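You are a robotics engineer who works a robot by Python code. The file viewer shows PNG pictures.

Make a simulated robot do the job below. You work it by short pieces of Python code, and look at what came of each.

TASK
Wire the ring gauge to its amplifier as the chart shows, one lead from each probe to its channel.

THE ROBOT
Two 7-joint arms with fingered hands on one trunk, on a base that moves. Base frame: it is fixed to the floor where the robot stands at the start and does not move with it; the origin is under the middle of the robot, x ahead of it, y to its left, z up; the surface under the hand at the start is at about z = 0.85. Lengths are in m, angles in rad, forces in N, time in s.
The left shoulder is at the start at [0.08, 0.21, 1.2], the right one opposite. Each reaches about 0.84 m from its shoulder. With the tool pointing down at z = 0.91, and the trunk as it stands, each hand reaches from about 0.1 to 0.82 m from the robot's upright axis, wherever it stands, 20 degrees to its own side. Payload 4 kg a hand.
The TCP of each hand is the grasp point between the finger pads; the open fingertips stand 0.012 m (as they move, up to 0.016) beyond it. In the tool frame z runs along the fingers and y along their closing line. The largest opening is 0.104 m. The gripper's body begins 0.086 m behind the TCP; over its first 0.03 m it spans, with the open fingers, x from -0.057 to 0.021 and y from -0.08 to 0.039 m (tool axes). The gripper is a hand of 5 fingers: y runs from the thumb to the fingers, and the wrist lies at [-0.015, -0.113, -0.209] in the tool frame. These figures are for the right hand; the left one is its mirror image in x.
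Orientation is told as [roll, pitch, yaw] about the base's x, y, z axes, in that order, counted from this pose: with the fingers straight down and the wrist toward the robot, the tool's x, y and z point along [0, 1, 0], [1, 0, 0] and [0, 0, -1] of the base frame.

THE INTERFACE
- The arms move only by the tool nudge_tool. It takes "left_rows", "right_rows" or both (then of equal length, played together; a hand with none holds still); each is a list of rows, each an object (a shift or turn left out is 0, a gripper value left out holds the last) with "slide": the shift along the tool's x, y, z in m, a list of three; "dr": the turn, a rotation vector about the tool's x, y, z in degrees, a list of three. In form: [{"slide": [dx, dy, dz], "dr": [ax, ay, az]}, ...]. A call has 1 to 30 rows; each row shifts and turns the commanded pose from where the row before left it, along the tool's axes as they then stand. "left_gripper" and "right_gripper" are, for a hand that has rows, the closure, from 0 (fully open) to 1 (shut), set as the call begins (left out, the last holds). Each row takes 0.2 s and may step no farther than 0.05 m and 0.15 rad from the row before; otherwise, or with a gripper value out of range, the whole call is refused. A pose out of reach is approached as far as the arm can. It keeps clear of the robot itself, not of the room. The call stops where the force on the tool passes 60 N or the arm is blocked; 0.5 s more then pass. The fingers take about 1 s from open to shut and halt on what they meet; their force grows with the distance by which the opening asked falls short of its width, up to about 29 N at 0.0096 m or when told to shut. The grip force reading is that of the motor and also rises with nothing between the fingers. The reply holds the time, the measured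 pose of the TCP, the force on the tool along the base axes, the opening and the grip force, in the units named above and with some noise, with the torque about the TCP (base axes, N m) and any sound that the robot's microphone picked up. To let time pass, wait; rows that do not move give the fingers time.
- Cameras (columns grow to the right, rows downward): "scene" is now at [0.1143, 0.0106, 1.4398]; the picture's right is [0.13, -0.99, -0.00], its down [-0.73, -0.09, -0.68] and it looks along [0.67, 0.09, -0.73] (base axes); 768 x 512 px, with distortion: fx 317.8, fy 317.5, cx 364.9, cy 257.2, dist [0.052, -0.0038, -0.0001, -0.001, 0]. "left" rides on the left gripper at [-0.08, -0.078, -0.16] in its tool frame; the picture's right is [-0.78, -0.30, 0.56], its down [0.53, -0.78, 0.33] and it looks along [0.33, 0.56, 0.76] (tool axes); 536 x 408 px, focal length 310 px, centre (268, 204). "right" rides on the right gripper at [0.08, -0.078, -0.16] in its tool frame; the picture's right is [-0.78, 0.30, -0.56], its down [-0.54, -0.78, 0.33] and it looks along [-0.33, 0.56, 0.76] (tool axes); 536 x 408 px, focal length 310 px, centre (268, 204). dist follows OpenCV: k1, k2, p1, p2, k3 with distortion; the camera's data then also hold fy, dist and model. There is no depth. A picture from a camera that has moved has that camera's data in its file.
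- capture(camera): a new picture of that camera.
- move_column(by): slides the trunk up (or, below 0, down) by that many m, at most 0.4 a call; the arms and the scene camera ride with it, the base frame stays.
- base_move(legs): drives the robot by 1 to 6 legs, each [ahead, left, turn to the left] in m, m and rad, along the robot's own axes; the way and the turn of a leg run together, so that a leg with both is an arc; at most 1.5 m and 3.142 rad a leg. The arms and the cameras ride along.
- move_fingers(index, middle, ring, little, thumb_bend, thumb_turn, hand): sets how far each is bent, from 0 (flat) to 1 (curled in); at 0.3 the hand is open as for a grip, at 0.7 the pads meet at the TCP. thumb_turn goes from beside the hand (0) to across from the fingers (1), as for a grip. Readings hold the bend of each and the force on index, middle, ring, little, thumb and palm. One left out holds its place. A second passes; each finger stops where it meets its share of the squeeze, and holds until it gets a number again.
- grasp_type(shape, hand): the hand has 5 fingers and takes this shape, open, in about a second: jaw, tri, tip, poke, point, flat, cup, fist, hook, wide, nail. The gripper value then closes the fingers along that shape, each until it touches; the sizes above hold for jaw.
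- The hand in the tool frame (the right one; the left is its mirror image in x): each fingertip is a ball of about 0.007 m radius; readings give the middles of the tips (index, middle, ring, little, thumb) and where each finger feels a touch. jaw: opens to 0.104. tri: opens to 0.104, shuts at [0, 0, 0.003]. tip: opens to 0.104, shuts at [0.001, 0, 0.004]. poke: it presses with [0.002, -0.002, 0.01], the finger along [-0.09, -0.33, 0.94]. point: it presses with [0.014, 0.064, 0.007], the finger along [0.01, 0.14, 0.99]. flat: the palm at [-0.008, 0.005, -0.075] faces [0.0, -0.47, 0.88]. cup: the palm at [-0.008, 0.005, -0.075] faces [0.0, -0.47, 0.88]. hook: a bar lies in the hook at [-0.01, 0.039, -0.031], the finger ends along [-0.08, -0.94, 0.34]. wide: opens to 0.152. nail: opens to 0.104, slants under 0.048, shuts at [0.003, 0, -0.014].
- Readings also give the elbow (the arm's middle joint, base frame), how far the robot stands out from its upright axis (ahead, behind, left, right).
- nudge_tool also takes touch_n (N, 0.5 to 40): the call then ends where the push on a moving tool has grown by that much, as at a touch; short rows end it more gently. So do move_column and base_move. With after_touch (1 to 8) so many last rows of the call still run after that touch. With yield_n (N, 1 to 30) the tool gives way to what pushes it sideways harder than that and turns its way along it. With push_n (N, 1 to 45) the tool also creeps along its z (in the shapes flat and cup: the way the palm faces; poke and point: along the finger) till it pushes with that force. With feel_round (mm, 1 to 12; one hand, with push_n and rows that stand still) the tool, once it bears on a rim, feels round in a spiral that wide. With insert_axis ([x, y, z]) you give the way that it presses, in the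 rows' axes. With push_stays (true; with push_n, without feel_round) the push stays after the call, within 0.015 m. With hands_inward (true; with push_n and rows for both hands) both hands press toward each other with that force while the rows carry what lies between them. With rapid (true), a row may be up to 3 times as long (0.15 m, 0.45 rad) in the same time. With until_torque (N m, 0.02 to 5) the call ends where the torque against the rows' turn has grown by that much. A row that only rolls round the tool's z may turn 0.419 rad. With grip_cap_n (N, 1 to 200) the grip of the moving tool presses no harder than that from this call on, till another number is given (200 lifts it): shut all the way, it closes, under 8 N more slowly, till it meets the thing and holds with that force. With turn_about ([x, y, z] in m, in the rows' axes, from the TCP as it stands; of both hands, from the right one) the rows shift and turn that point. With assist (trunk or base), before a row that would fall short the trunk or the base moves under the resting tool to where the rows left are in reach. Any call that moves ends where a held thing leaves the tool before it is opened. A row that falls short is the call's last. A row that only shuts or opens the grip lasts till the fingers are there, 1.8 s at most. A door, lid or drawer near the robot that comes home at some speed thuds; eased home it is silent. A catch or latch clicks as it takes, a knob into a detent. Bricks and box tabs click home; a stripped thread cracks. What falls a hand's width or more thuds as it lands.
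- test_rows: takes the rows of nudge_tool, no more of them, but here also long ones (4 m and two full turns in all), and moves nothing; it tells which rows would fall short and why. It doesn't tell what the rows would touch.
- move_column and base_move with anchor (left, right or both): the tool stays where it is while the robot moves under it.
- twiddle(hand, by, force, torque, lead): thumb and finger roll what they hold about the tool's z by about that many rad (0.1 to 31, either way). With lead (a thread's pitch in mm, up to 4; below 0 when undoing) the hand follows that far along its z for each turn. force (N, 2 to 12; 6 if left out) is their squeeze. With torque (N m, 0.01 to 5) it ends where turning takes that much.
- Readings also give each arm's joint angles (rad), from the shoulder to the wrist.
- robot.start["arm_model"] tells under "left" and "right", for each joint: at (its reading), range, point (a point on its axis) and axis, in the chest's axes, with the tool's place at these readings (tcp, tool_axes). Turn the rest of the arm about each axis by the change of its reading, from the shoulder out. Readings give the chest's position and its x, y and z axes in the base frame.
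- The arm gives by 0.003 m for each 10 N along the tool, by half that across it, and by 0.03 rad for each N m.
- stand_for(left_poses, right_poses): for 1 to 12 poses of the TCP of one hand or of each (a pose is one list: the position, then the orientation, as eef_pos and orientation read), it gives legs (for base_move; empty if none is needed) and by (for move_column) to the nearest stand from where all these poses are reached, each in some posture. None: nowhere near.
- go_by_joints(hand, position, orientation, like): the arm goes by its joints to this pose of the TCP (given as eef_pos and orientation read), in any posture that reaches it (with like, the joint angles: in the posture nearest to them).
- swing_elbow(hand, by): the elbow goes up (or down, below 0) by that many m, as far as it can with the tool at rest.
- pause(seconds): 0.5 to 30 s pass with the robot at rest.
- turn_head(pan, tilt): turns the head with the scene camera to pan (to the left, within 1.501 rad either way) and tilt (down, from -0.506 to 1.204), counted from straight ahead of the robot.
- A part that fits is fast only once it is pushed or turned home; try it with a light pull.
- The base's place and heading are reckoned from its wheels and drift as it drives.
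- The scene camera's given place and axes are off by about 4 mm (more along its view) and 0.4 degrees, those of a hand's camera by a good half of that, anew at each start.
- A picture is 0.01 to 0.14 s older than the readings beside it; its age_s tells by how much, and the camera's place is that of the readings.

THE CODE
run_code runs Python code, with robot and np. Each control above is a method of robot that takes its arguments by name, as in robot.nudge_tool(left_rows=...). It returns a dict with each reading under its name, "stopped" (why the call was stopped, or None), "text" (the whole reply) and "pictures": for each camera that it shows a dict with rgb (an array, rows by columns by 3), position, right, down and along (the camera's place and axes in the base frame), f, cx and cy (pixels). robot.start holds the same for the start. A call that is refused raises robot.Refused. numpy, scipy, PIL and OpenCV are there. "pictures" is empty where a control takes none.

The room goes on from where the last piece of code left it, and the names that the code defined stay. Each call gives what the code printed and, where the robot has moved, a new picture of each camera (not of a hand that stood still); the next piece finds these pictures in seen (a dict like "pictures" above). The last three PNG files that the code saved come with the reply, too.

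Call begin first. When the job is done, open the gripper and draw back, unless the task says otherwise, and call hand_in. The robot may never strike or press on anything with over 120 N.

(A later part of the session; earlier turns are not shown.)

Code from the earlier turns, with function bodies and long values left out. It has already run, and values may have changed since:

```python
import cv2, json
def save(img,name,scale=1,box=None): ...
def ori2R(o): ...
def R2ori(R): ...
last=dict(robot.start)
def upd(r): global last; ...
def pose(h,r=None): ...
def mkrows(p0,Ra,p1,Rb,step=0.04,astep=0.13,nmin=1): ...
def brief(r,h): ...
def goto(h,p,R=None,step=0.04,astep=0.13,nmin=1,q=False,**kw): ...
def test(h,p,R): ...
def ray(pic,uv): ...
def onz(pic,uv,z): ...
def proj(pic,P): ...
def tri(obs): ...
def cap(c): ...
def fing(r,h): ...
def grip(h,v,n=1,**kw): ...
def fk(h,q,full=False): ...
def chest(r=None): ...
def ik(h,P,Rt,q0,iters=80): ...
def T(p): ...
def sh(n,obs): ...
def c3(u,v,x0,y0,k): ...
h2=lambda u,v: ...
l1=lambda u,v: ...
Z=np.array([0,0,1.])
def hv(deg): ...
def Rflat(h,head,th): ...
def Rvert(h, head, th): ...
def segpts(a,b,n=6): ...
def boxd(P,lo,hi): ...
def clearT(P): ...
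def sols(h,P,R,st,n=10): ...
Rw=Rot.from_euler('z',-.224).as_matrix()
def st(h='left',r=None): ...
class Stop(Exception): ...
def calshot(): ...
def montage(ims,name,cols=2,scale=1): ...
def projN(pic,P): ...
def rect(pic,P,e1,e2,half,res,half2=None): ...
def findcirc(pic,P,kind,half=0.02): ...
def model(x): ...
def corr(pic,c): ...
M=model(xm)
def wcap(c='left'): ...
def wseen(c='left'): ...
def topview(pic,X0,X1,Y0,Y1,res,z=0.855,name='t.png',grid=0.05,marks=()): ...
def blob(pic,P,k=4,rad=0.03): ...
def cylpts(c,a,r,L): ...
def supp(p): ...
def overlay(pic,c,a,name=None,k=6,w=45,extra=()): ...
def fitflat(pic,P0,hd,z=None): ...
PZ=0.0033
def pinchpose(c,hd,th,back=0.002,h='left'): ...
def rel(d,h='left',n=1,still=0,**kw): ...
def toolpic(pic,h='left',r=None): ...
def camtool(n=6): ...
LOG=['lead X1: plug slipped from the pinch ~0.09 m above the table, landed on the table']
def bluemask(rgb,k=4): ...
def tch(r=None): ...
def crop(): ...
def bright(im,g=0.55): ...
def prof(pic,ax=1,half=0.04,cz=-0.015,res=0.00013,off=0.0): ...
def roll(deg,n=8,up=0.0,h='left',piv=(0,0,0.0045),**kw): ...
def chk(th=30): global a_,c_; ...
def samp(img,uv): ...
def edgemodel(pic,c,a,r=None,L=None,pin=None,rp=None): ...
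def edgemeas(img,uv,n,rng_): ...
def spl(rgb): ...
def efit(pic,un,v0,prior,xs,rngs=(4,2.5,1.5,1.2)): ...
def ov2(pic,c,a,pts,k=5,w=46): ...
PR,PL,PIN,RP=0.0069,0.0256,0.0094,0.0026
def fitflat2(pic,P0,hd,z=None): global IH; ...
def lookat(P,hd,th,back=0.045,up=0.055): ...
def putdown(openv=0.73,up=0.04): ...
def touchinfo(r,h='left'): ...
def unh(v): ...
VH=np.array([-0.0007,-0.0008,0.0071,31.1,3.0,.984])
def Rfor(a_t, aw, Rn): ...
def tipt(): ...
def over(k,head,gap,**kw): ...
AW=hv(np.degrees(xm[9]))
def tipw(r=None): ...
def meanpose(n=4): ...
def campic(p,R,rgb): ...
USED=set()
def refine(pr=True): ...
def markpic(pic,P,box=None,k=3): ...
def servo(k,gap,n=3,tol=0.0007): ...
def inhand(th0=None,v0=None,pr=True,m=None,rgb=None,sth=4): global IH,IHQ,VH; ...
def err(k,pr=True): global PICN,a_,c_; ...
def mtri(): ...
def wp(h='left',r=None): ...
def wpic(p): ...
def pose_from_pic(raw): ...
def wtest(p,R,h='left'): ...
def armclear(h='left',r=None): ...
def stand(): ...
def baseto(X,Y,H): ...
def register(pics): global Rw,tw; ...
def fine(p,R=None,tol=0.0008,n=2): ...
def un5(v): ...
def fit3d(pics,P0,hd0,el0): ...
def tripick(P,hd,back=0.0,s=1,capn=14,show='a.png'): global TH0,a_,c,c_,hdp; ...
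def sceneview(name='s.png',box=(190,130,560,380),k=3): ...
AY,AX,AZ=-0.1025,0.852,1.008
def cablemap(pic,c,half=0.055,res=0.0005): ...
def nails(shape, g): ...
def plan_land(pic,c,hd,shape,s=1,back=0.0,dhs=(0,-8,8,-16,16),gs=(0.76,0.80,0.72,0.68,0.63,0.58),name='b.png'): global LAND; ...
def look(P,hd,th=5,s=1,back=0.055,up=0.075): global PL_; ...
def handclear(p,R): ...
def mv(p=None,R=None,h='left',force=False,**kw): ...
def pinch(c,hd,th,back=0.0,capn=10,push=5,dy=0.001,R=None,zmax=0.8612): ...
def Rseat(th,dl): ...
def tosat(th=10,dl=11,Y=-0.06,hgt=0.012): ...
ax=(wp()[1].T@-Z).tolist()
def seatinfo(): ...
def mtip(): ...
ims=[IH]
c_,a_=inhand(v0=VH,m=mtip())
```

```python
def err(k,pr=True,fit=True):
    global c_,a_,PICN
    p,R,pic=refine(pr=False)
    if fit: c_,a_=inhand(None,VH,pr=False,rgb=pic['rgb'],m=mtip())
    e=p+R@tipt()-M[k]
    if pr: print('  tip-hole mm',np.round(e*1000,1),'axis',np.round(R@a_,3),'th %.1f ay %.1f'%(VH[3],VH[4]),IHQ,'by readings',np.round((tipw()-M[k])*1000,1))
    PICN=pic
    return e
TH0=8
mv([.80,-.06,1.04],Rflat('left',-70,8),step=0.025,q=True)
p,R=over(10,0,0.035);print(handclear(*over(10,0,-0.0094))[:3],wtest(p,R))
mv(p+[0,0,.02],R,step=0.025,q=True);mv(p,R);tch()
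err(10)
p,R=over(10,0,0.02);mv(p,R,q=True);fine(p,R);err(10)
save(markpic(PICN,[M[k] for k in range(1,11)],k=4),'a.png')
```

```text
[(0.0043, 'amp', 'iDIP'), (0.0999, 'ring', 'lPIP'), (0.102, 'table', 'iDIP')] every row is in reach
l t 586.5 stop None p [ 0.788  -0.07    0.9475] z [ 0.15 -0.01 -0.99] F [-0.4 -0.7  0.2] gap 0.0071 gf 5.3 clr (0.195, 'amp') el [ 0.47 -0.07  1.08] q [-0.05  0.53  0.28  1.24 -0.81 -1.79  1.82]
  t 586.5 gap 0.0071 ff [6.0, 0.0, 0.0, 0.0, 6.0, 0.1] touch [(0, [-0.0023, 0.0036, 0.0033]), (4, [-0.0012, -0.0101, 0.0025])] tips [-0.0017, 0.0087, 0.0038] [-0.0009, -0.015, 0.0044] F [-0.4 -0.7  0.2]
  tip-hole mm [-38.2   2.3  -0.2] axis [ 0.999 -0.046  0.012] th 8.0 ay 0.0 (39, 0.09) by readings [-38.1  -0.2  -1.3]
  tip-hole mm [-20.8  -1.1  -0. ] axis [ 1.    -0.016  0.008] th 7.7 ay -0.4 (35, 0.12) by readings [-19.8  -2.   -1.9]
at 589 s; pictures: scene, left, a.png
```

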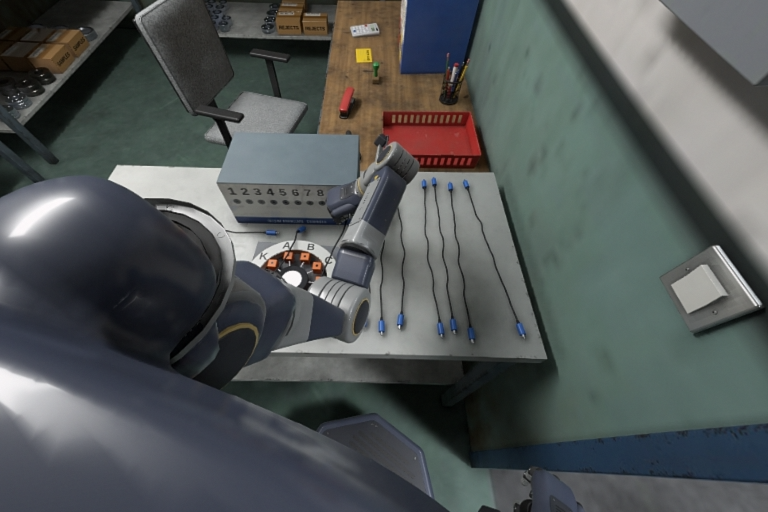

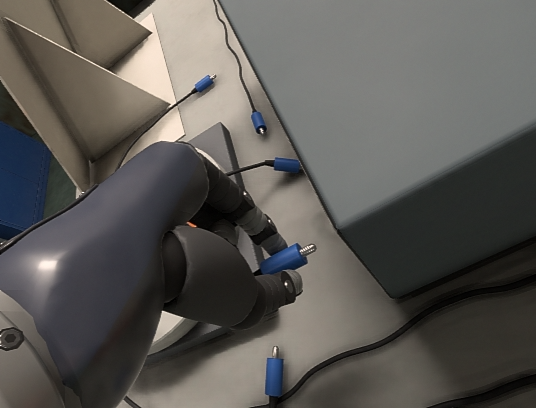

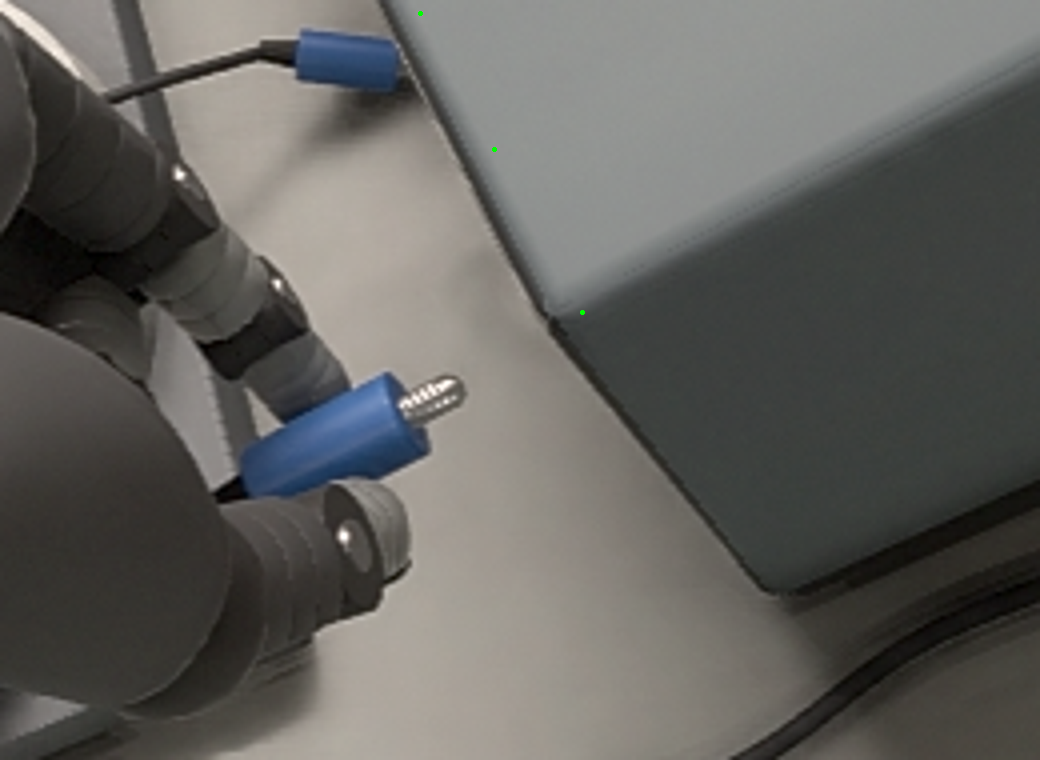

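```python
def rd(k,r=None):
    r=r or last;e=(tipw(r)-M[k])*1000
    print('  rd',np.round(e,1),'F',np.round(Rw@r.get('left_mean force',r['left_contact_force']),1),'ff',r['left_finger forces'][0],r['left_finger forces'][4],'tips',r['left_fingertips'][0],r['left_fingertips'][4],(r['stopped'] or '')[:60],[ (kk,v) for kk,v in r.items() if 'sound' in kk or 'heard' in kk])
p,R=over(10,0,0.004);p=p+[0,-0.0003,-0.0008];mv(p,R,q=True,step=0.01);fine(p,R,n=3);rd(10)
r=rel(AW*0.016,n=10,touch_n=2.0);rd(10);print(r['text'][-300:])
```

```text
rd [-5.3 -1.9 -1.9] F [ 0.7 -0.8  0.9] ff 6.1 5.9 tips [-0.0017, 0.0087, 0.0038] [-0.0009, -0.015, 0.0044]  []
  rd [ 0.6 -1.6 -0.3] F [-1.   0.6 -0.5] ff 8.4 7.3 tips [-0.0017, 0.0087, 0.0038] [-0.0019, -0.0147, 0.0038] stopped in row 6 (left hand): the force on the tool changed  []
3, -0.0753, 1.3522]
chest axes: [[0.9304, -0.3666, -0.0013], [0.3666, 0.9304, -0.0003], [0.0014, -0.0002, 1.0]]
head pan, tilt: [0.62, 1.0]
stopped in row 6 (left hand): the force on the tool changed by as much as was asked; the commanded pose now lies on the row's line, as far along as the tool got
at 593 s; pictures: scene, left
```

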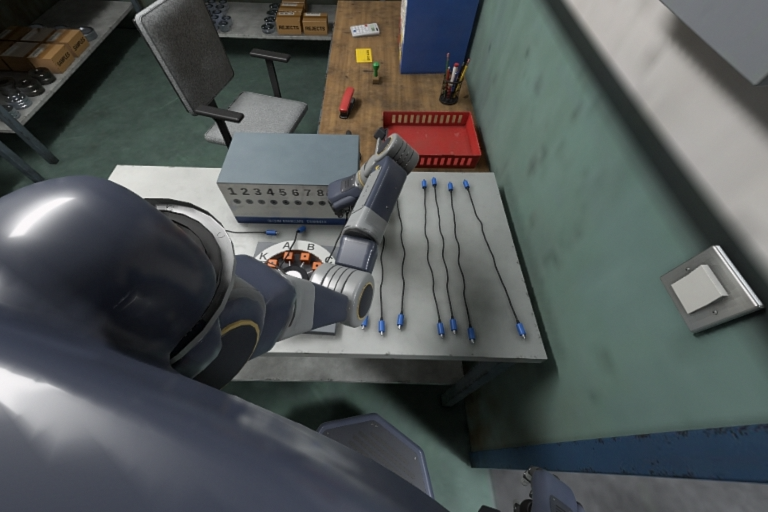

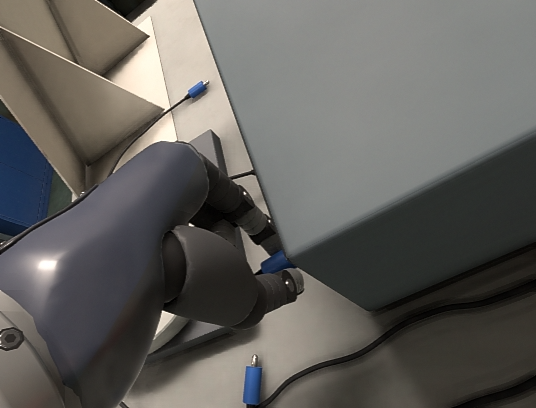

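```python
def push(k,N,n=5,**kw):
    aw=-Z if isinstance(k,str) else AW
    r=upd(robot.nudge_tool(left_rows=[{}]*n,push_n=N,insert_axis=(wp()[1].T@aw).tolist(),**kw));rd(k)
    tail=r['text'].split('head pan')[1].split('\n')[1:]
    if tail: print('    ',tail)
    return r
r=grip('left',1.0,n=2,grip_cap_n=14);rd(10);ims=[bright(crop())]
push(10,4);ims.append(bright(crop()))
if (tipw()-M[10])[0]<0.003:
    push(10,5,feel_round=4);ims.append(bright(crop()))
montage(ims,'a.png',3,4)
```

```text
rd [ 0.8 -1.2 -0.1] F [-0.2  0.4 -0.2] ff 6.7 6.8 tips [-0.001, 0.0091, 0.0047] [-0.0019, -0.0147, 0.0038]  []
  rd [ 3.  -0.6  1.1] F [-2.5  0.5 -0.6] ff 14.4 12.2 tips [-0.0017, 0.0077, 0.0027] [-0.0019, -0.0147, 0.0038]  []
  rd [ 7.8  0.8 -2.9] F [-3.4  1.2 -0.9] ff 13.7 12.7 tips [-0.001, 0.0068, 0.0024] [-0.0026, -0.015, 0.0043] stopped in row 5 (left hand): it sank and bears again, or is []
     ['stopped in row 5 (left hand): it sank and bears again, or is held from two sides; the commanded pose is now the measured one']
at 609 s; pictures: scene, left, a.png
```

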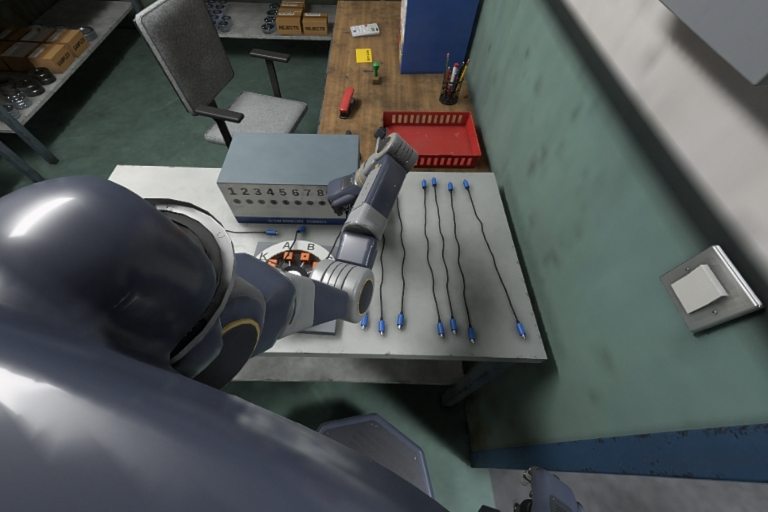

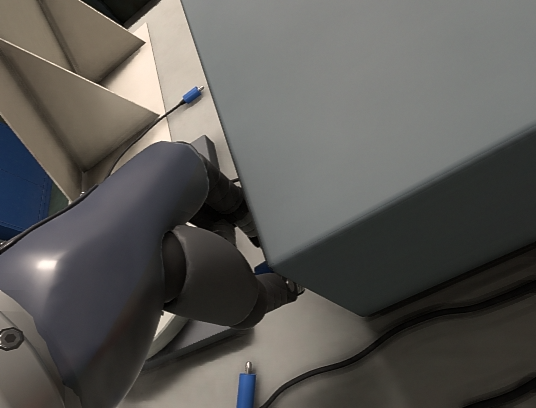

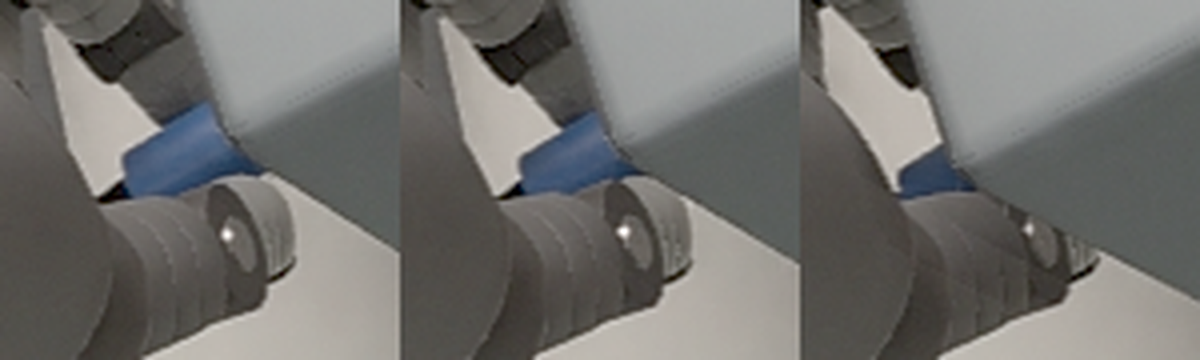

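```python
import inspect
r=push(10,8,n=6)
print(r['text'])
```

```text
rd [ 9.   1.6 -2.7] F [-6.2 -0.2 -0.3] ff 13.7 12.7 tips [-0.001, 0.0068, 0.0024] [-0.0019, -0.0151, 0.0041]  []
clock: 610.3
left_eef_pos: [0.83, 0.1157, 0.9466]
left_orientation: [-0.125, -0.011, 1.788]
left_contact_force: [-6.8, -1.2, -0.2]
left_mean force: [-5.99, -1.52, -0.26]
left_moment: [-0.02, 0.02, -0.04]
left_finger_gap: 0.0073
left_gripper_force: 14.2
left_shape: tip
left_bend: [0.7, 1.0, 1.0, 1.0, 0.67, 1.0]
left_finger forces: [13.7, 0.1, 0.1, 0.1, 12.7, 0.0]
left_fingertips: [[-0.001, 0.0068, 0.0024], [0.0095, -0.0018, -0.0583], [0.0264, -0.0041, -0.0652], [0.0364, -0.0053, -0.0711], [-0.0019, -0.0151, 0.0041]]
left_touch: [[-0.0022, 0.0034, 0.0011], -, -, -, [-0.002, -0.0105, 0.0035]]
left_joint angles: [0.033, 0.714, 0.279, 0.941, -0.845, -1.726, 1.871]
left_elbow: [0.5179, 0.0259, 1.1117]
right_eef_pos: [0.3266, -0.3592, 0.8392]
right_orientation: [0.002, 0.001, -0.376]
right_contact_force: [0.3, 0.0, -0.4]
right_mean force: [0.2, 0.02, -0.09]
right_moment: [0.02, -0.04, 0.01]
right_finger_gap: 0.024
right_gripper_force: 0.0
right_shape: tip
right_bend: [0.6, 0.93, 0.95, 0.96, 0.61, 1.0]
right_finger forces: [0.0, 0.0, 0.0, 0.0, 0.1, 0.1]
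right_fingertips: [[-0.0001, 0.0194, 0.0046], [-0.0086, -0.0039, -0.0461], [-0.0246, -0.0073, -0.0554], [-0.0372, -0.0074, -0.061], [0.0, -0.0209, 0.003]]
right_joint angles: [0.047, -0.864, 0.08, 1.941, 0.258, -0.445, -0.276]
right_elbow: [-0.025, -0.2014, 1.1714]
left joints allow a turn about the tool's z of: [4.712, -1.222]
trunk travel left (down, up): [-0.726, 0.114]
robot x, y, heading: [0.1946, -0.0753, -0.373]
stands out: [0.6, 0.27, 0.445, 0.279]
chest position: [0.1982, -0.0749, 1.3515]
chest axes: [[0.9304, -0.3666, -0.0004], [0.3666, 0.9304, 0.0004], [0.0002, -0.0005, 1.0]]
head pan, tilt: [0.62, 1.0]
at 610 s; pictures: scene
```

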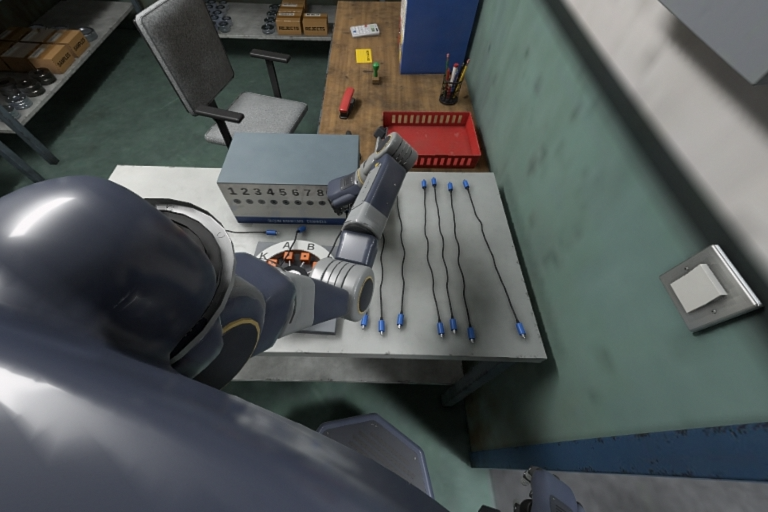

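```python
a=cap('left')['rgb']
r=push(10,12,n=8)
b=cap('left')['rgb']
save(np.hstack([bright(a,0.7),bright(b,0.7)]),'a.png') if False else None
from PIL import Image
Image.fromarray(np.hstack([bright(a,0.7),bright(b,0.7)])).save('a.png')
```

```text
rd [ 9.8  1.2 -3.8] F [-10.1   0.4  -0.9] ff 14.0 12.9 tips [-0.001, 0.0068, 0.0024] [-0.0008, -0.0156, 0.0044]  []
at 612 s; pictures: scene, a.png
```

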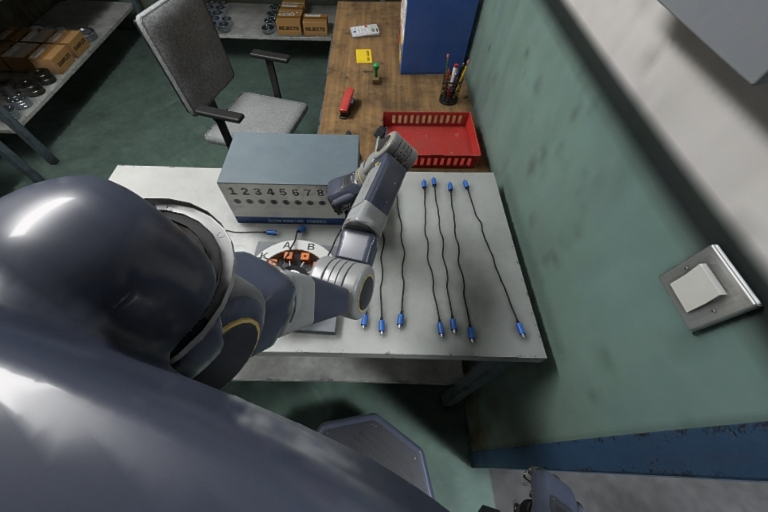

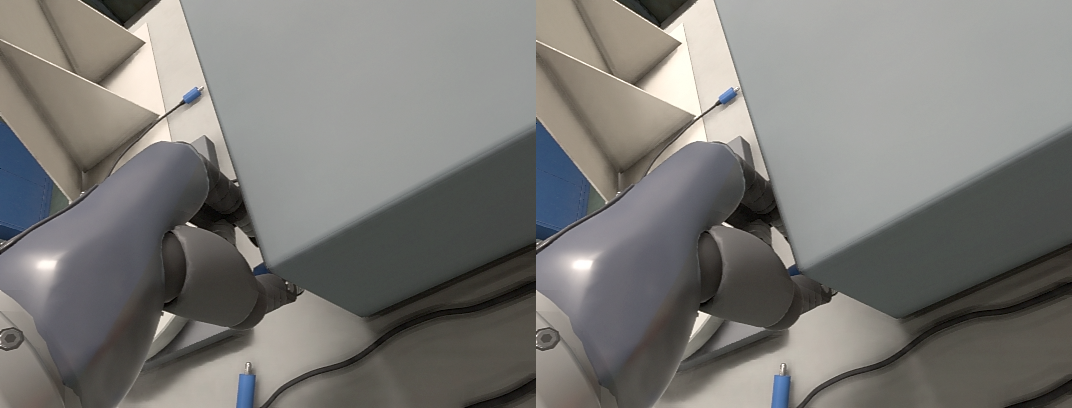

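```python
for i in range(7):
    r=rel(-AW*0.001,n=1,still=2);rd(10)
    F=Rw@r.get('left_mean force',r['left_contact_force'])
    if F@AW>2.0: break
```

```text
rd [ 9.7  1.3 -3.4] F [-9.9  0.8 -2. ] ff 13.8 13.1 tips [-0.001, 0.0068, 0.0024] [-0.0008, -0.0156, 0.0044]  []
  rd [ 9.7  1.1 -3.3] F [-9.   1.7 -1.8] ff 14.1 12.5 tips [-0.001, 0.0068, 0.0024] [-0.0008, -0.0156, 0.0044]  []
  rd [ 9.5  0.9 -3.6] F [-7.8  1.7 -0.7] ff 14.3 12.4 tips [-0.001, 0.0068, 0.0024] [-0.0026, -0.0151, 0.0044]  []
  rd [ 9.2  2.  -3.3] F [-5.   1.2 -1. ] ff 13.6 12.8 tips [-0.001, 0.0068, 0.0024] [-0.0026, -0.0151, 0.0044]  []
  rd [ 9.   2.  -3.3] F [-4.   1.3 -0.2] ff 13.4 12.4 tips [-0.001, 0.0068, 0.0024] [-0.0026, -0.0151, 0.0044]  []
  rd [ 9.5  0.7 -3.9] F [-2.7  1.6 -0.5] ff 14.6 12.0 tips [-0.0037, 0.007, 0.0036] [-0.0026, -0.0151, 0.0044]  []
  rd [ 9.8  0.5 -4. ] F [ 1.   1.6 -1.4] ff 13.5 12.3 tips [-0.0008, 0.0071, 0.0025] [-0.0033, -0.0152, 0.0039]  []
at 618 s; pictures: scene
```

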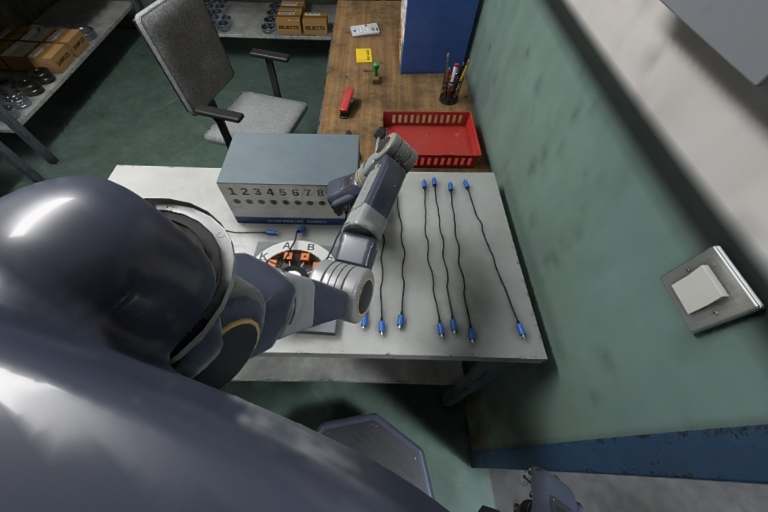

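```python
for i in range(3):
    r=rel(-AW*0.0008,n=1,still=2);rd(10)
    F=Rw@r.get('left_mean force',r['left_contact_force'])
    if F@AW>2.5: break
```

```text
rd [ 9.7  0.4 -4. ] F [ 1.7  1.8 -1.2] ff 13.1 12.5 tips [-0.0008, 0.0071, 0.0025] [-0.0033, -0.0152, 0.0039]  []
  rd [ 9.3  0.4 -4.1] F [ 3.2  1.2 -1.5] ff 13.2 12.3 tips [-0.0008, 0.0071, 0.0025] [-0.0033, -0.0152, 0.0039]  []
at 619 s; pictures: scene
```

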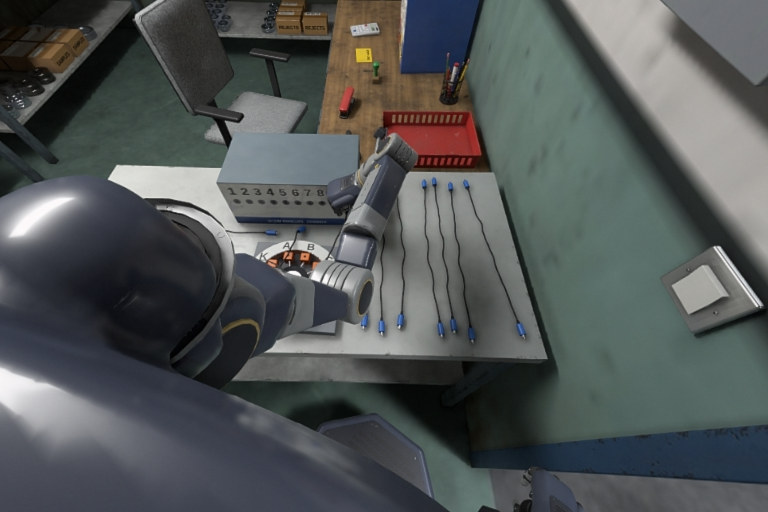

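```python
r=push(10,6,n=6)
F=Rw@r.get('left_mean force',r['left_contact_force'])
r=rel(-AW*0.0025,n=1,still=2);rd(10)
r=grip('left',0.76,n=3);rd(10)
rel(-AW*0.03+Z*0.02,n=3)
rel(-AW*0.05+Z*0.02,n=3,still=2)
pic=wcap()
Image.fromarray(bright(pic['rgb'],0.7)).resize((1072,816),Image.LANCZOS).save('a.png')
```

```text
rd [10.7  2.1 -4.4] F [-3.2  1.3 -1.3] ff 12.9 11.5 tips [-0.0019, 0.0075, 0.0035] [-0.0017, -0.0139, 0.0046]  []
  rd [10.3  2.  -4.8] F [-3.9  1.8 -0.6] ff 13.1 11.2 tips [-0.0019, 0.0075, 0.0035] [-0.001, -0.0153, 0.0041]  []
  rd [11.4  0.1 -4.4] F [-0.7  0.5 -0. ] ff 0.0 0.0 tips [-0.0008, 0.0187, 0.0039] [-0.0007, -0.0211, 0.0027]  []
at 625 s; pictures: scene, left, a.png
```

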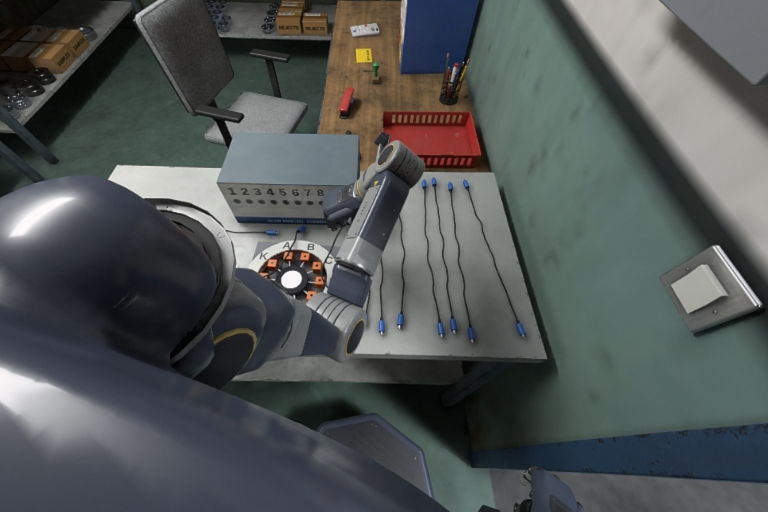

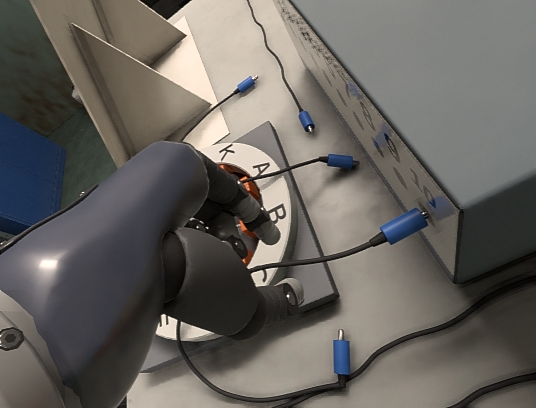

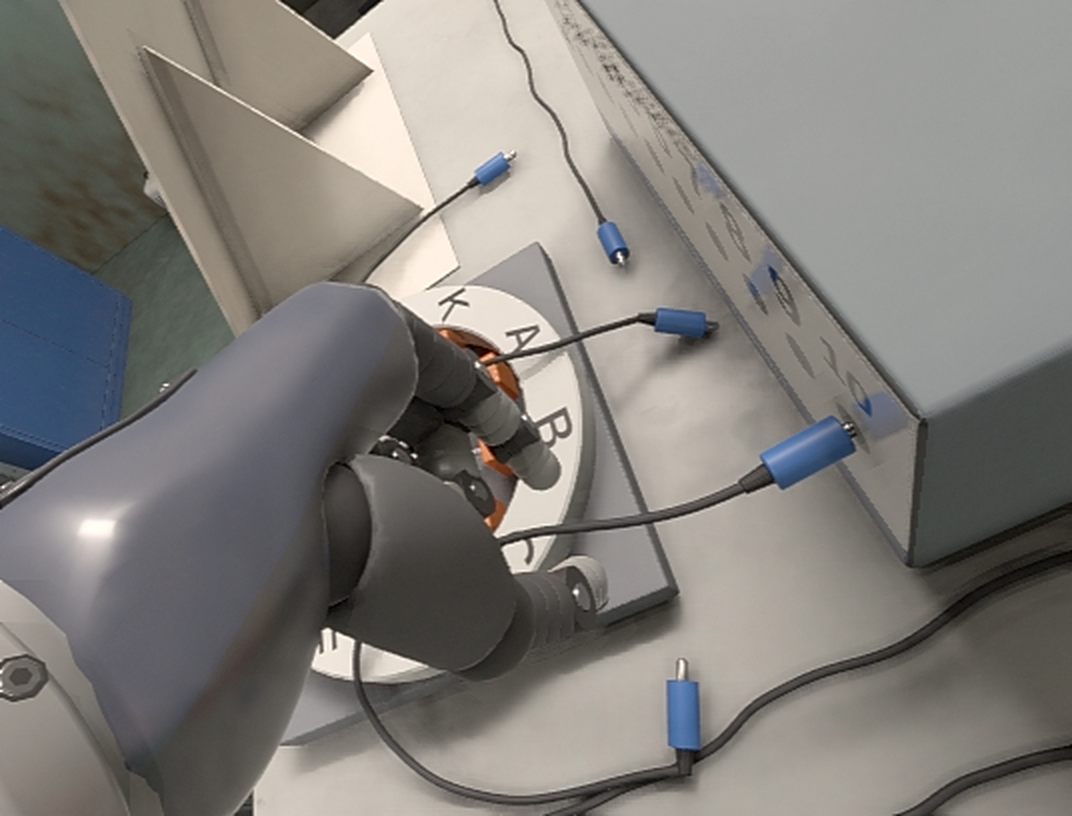

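```python
im=pic['rgb'][170:270,360:470]
Image.fromarray(bright(im,0.7)).resize((1100,1000),Image.BICUBIC).save('a.png')
```

```text
at 625 s; pictures: a.png
```

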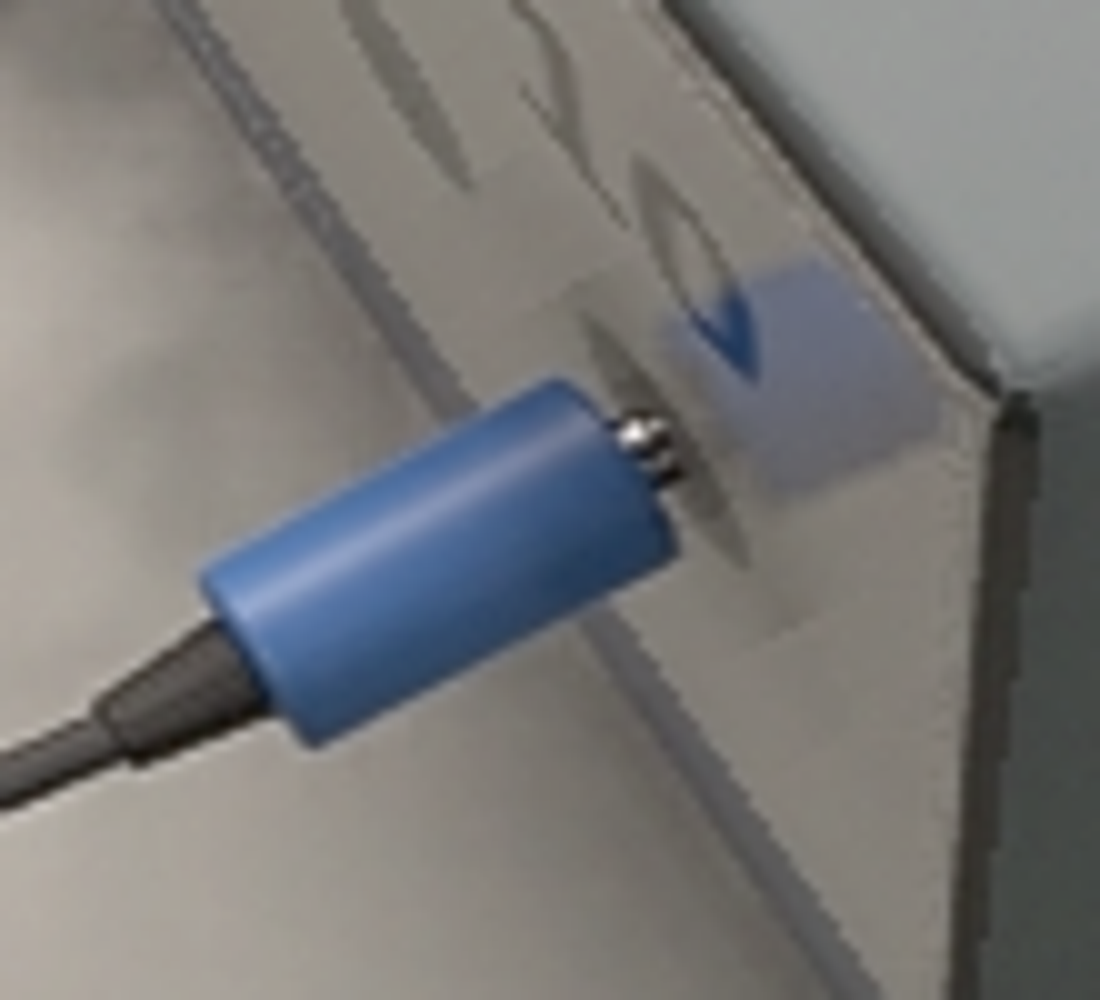

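```python
USED.add(10)
p0,Rr=wp();print(p0)
p_,R_,pa=refine()
rel([0,0.05,0.0],n=3,still=2);p_,R_,pb=refine()
rel([-0.0,-0.10,0.0],n=5,still=2);p_,R_,pc=refine()
v=fit3d([pa,pb,pc],M[10]-AW*0.016,0,0);print(M[10],AW)
```

```text
[ 0.759  -0.0706  0.9881]
refine [] [0. 0. 0. 0. 0. 0.] res None
refine [] [0. 0. 0. 0. 0. 0.] res None
refine [] [0. 0. 0. 0. 0. 0.] res None
3d [ 0.8345 -0.0749  0.9484  1.4629 -0.2758] tip [ 0.8567 -0.0743  0.9485] tail [ 0.8115 -0.0755  0.9483]
[ 0.851  -0.0741  0.9446] [ 1.    -0.004  0.   ]
at 628 s; pictures: scene, left, a.png
```

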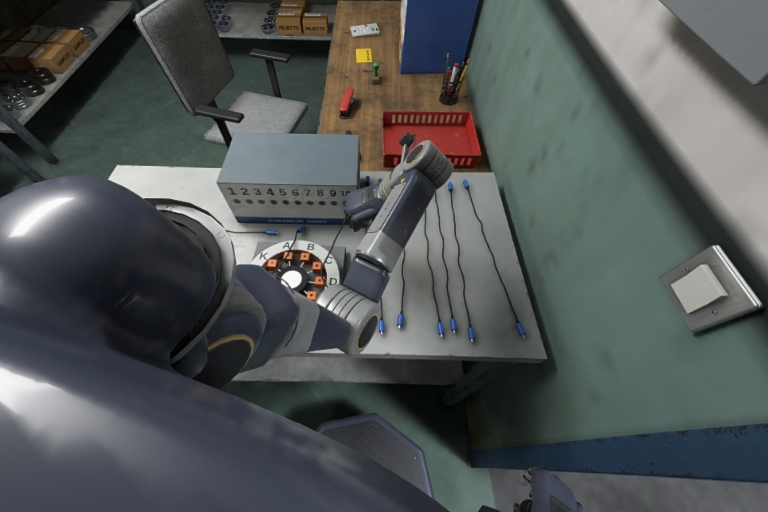

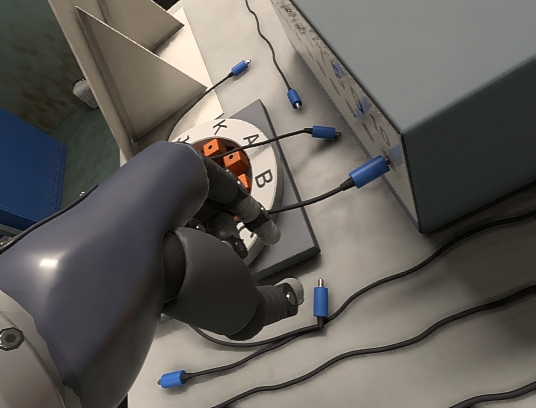

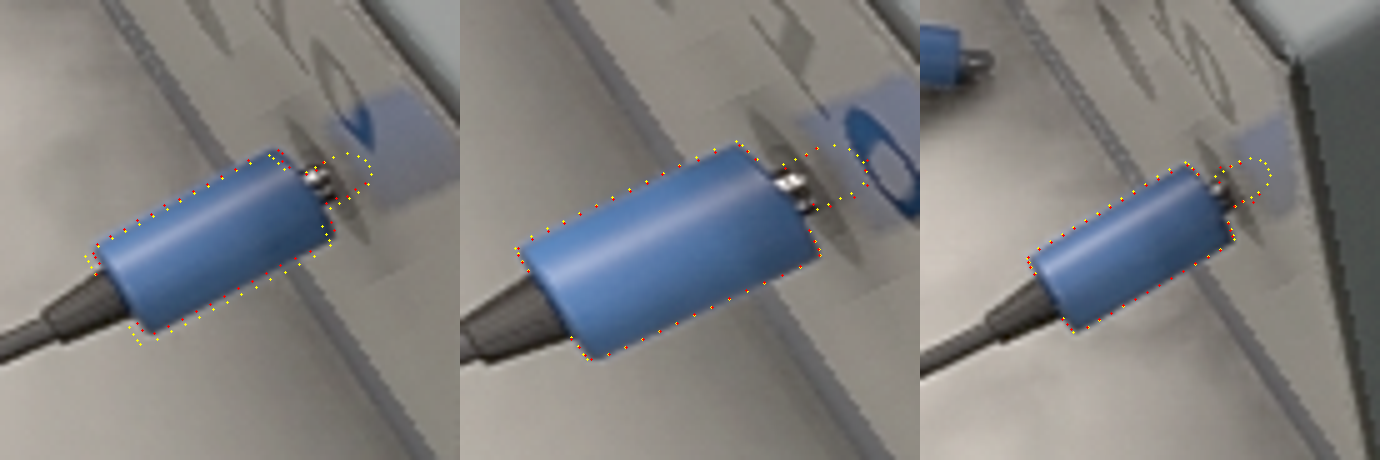

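```python
print(PZ)
R=Rflat('left',0,30);c=M[10]-AW*0.0175
p=c-R@np.array([0,-0.001,0.0035])
print(handclear(p,R)[:3])
mv(p-R[:,2]*0.035,R)
p_,R_,pa=refine()
Image.fromarray(markpic(pa,[M[10],c],k=4)).save('a.png')
```

```text
0.0033
[(0.0113, 'plug10', 'mDIP'), (0.0138, 'amp', 'iDIP'), (0.0769, 'ring', 'lPIP')]
l t 629.3 stop None p [ 0.8147 -0.0718  0.9766] z [ 0.49 -0.01 -0.87] F [-0.6  0.1  0.3] gap 0.0253 gf 0.0 clr (0.221, 'amp') el [ 0.43 -0.06  1.07] q [-0.1   0.41  0.24  1.38 -0.89 -1.62  2.09]
refine [9] [ 0.0001 -0.0022 -0.0006 -0.0003  0.0001 -0.0003] res 0.07
at 629 s; pictures: scene, left, a.png
```

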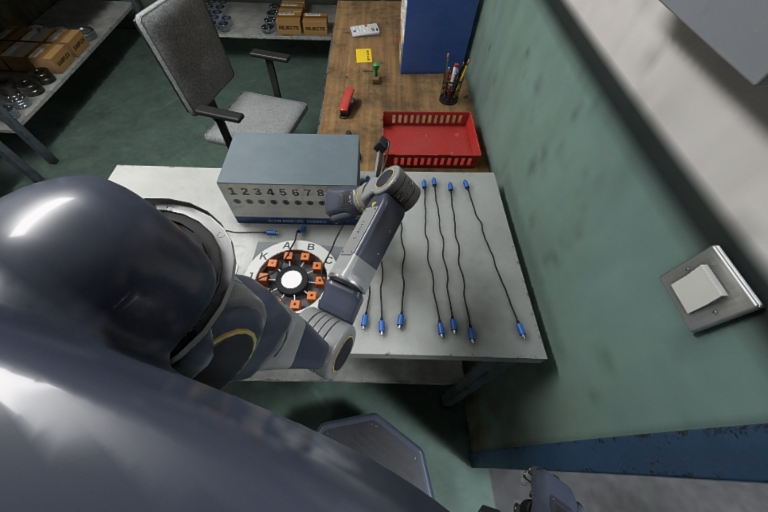

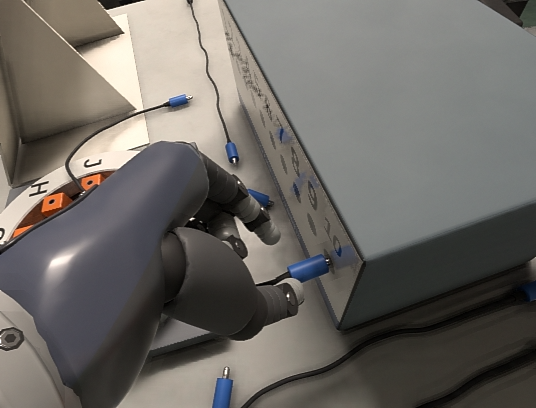

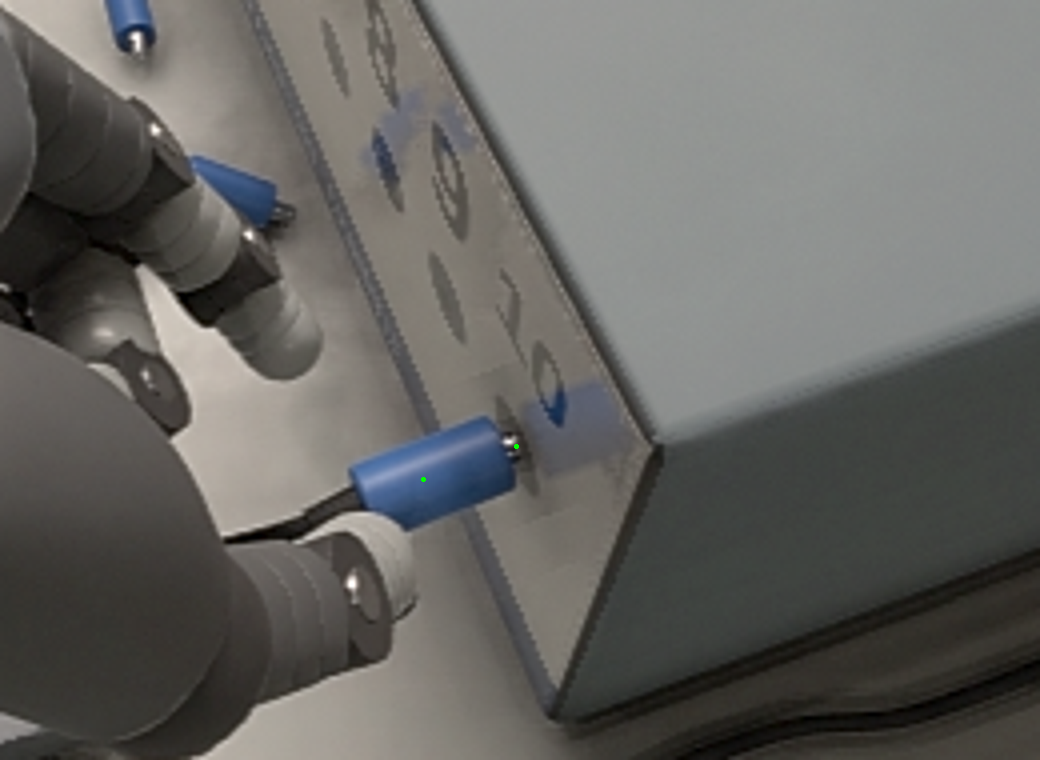

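```python
off=p_-wp()[0];print(off)
mv(p-off,R,q=True);fine(p-off,R)
r=grip('left',1.0,n=3,grip_cap_n=22);touchinfo(r)
def cr(): return cv2.resize(bright(cap('left')['rgb'][215:315,230:350],0.7),(480,400),interpolation=cv2.INTER_CUBIC)
ims=[cr()]
c_=mtip();a_=R.T@AW;rd(10)
for N in (8,14,18):
    r=push(10,N,n=8);ims.append(cr())
Image.fromarray(np.vstack([np.hstack(ims[:2]),np.hstack(ims[2:])])).save('a.png')
```

```text
[-0.0006 -0.0005  0.0001]
  pp [ 0.8342 -0.0736  0.9447] F [ 0.1  0.4 -0.1] ff [21.9, 0.0, 0.0, 0.0, 21.0, 0.1] touch [(0, [-0.0012, 0.0065, 0.0039]), (4, [0.0, -0.0071, 0.0032])] 
  rd [ 6.1  1.1 -0. ] F [ 0.1  0.4 -0.1] ff 21.9 21.0 tips [-0.001, 0.0115, 0.0039] [0.0, -0.0107, 0.003]  []
  rd [ 6.8  3.5 -0.6] F [-5.2  1.2  0. ] ff 23.1 21.9 tips [-0.001, 0.0115, 0.0039] [0.0004, -0.0106, 0.0021]  []
  rd [11.1  2.   0.9] F [-10.2   1.3   0.2] ff 21.4 21.9 tips [-0.001, 0.0115, 0.0039] [0.0004, -0.0106, 0.0021]  [('heard', 'snap')]
     ['heard: snap']
  rd [11.5  2.3  0.7] F [-15.8  -0.1  -0. ] ff 20.8 21.8 tips [-0.001, 0.0115, 0.0039] [0.0002, -0.0108, 0.0029]  []
at 638 s; pictures: scene, left, a.png
```

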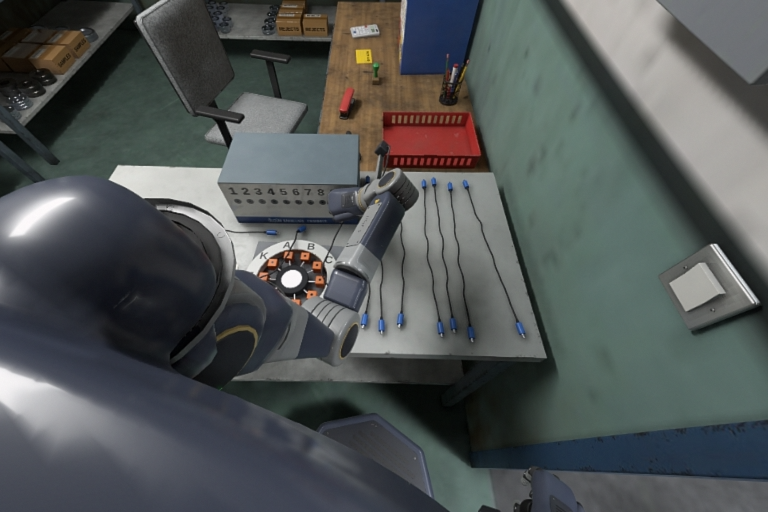

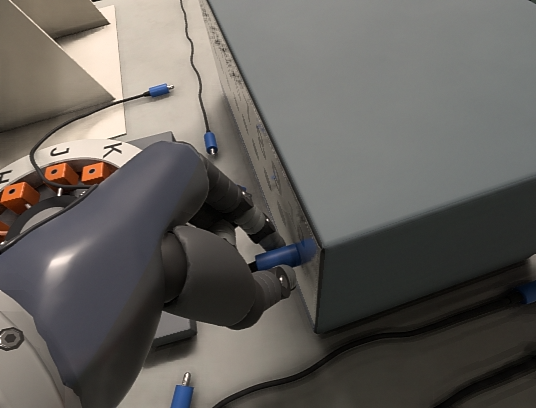

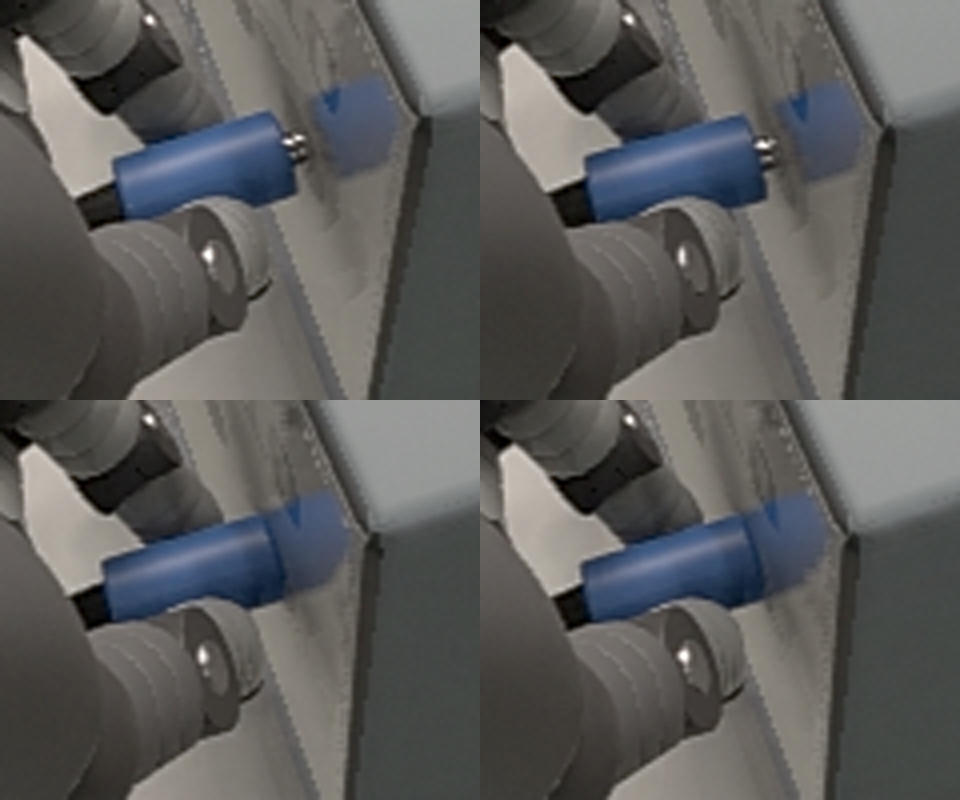

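```python
def unload(k,tol=1.5):
    aw=-Z if isinstance(k,str) else AW
    for i in range(6):
        r=upd(robot.nudge_tool(left_rows=[{}]*2));F=Rw@r.get('left_mean force',r['left_contact_force'])
        if -F@aw<tol: break
        rel(aw*max(-0.006,(F@aw)*0.00045))
    rd(k)
unload(10)
r=grip('left',0.76,n=3)
rel(-wp()[1][:,2]*0.05,n=3)
mv([0.74,-0.13,0.99],Rflat('left',-30,15),q=True)
c=look([0.71,-0.11],85,s=-1);print(c)
Image.fromarray(bright(PL_['rgb'],0.7)).resize((1072,816),Image.LANCZOS).save('b.png')
```

```text
  rd [ 9.9  0.8 -0.7] F [-1.2 -0.1  0.1] ff 20.2 20.5 tips [-0.001, 0.0115, 0.0039] [-0.0013, -0.0115, 0.0031]  []
flat [ 0.7414 -0.1196  0.8568] hd 65.8 (51, 0.15)
(array([ 0.7414, -0.1196,  0.8568]), np.float64(65.82824688325145))
at 651 s; pictures: scene, left, b.png
```

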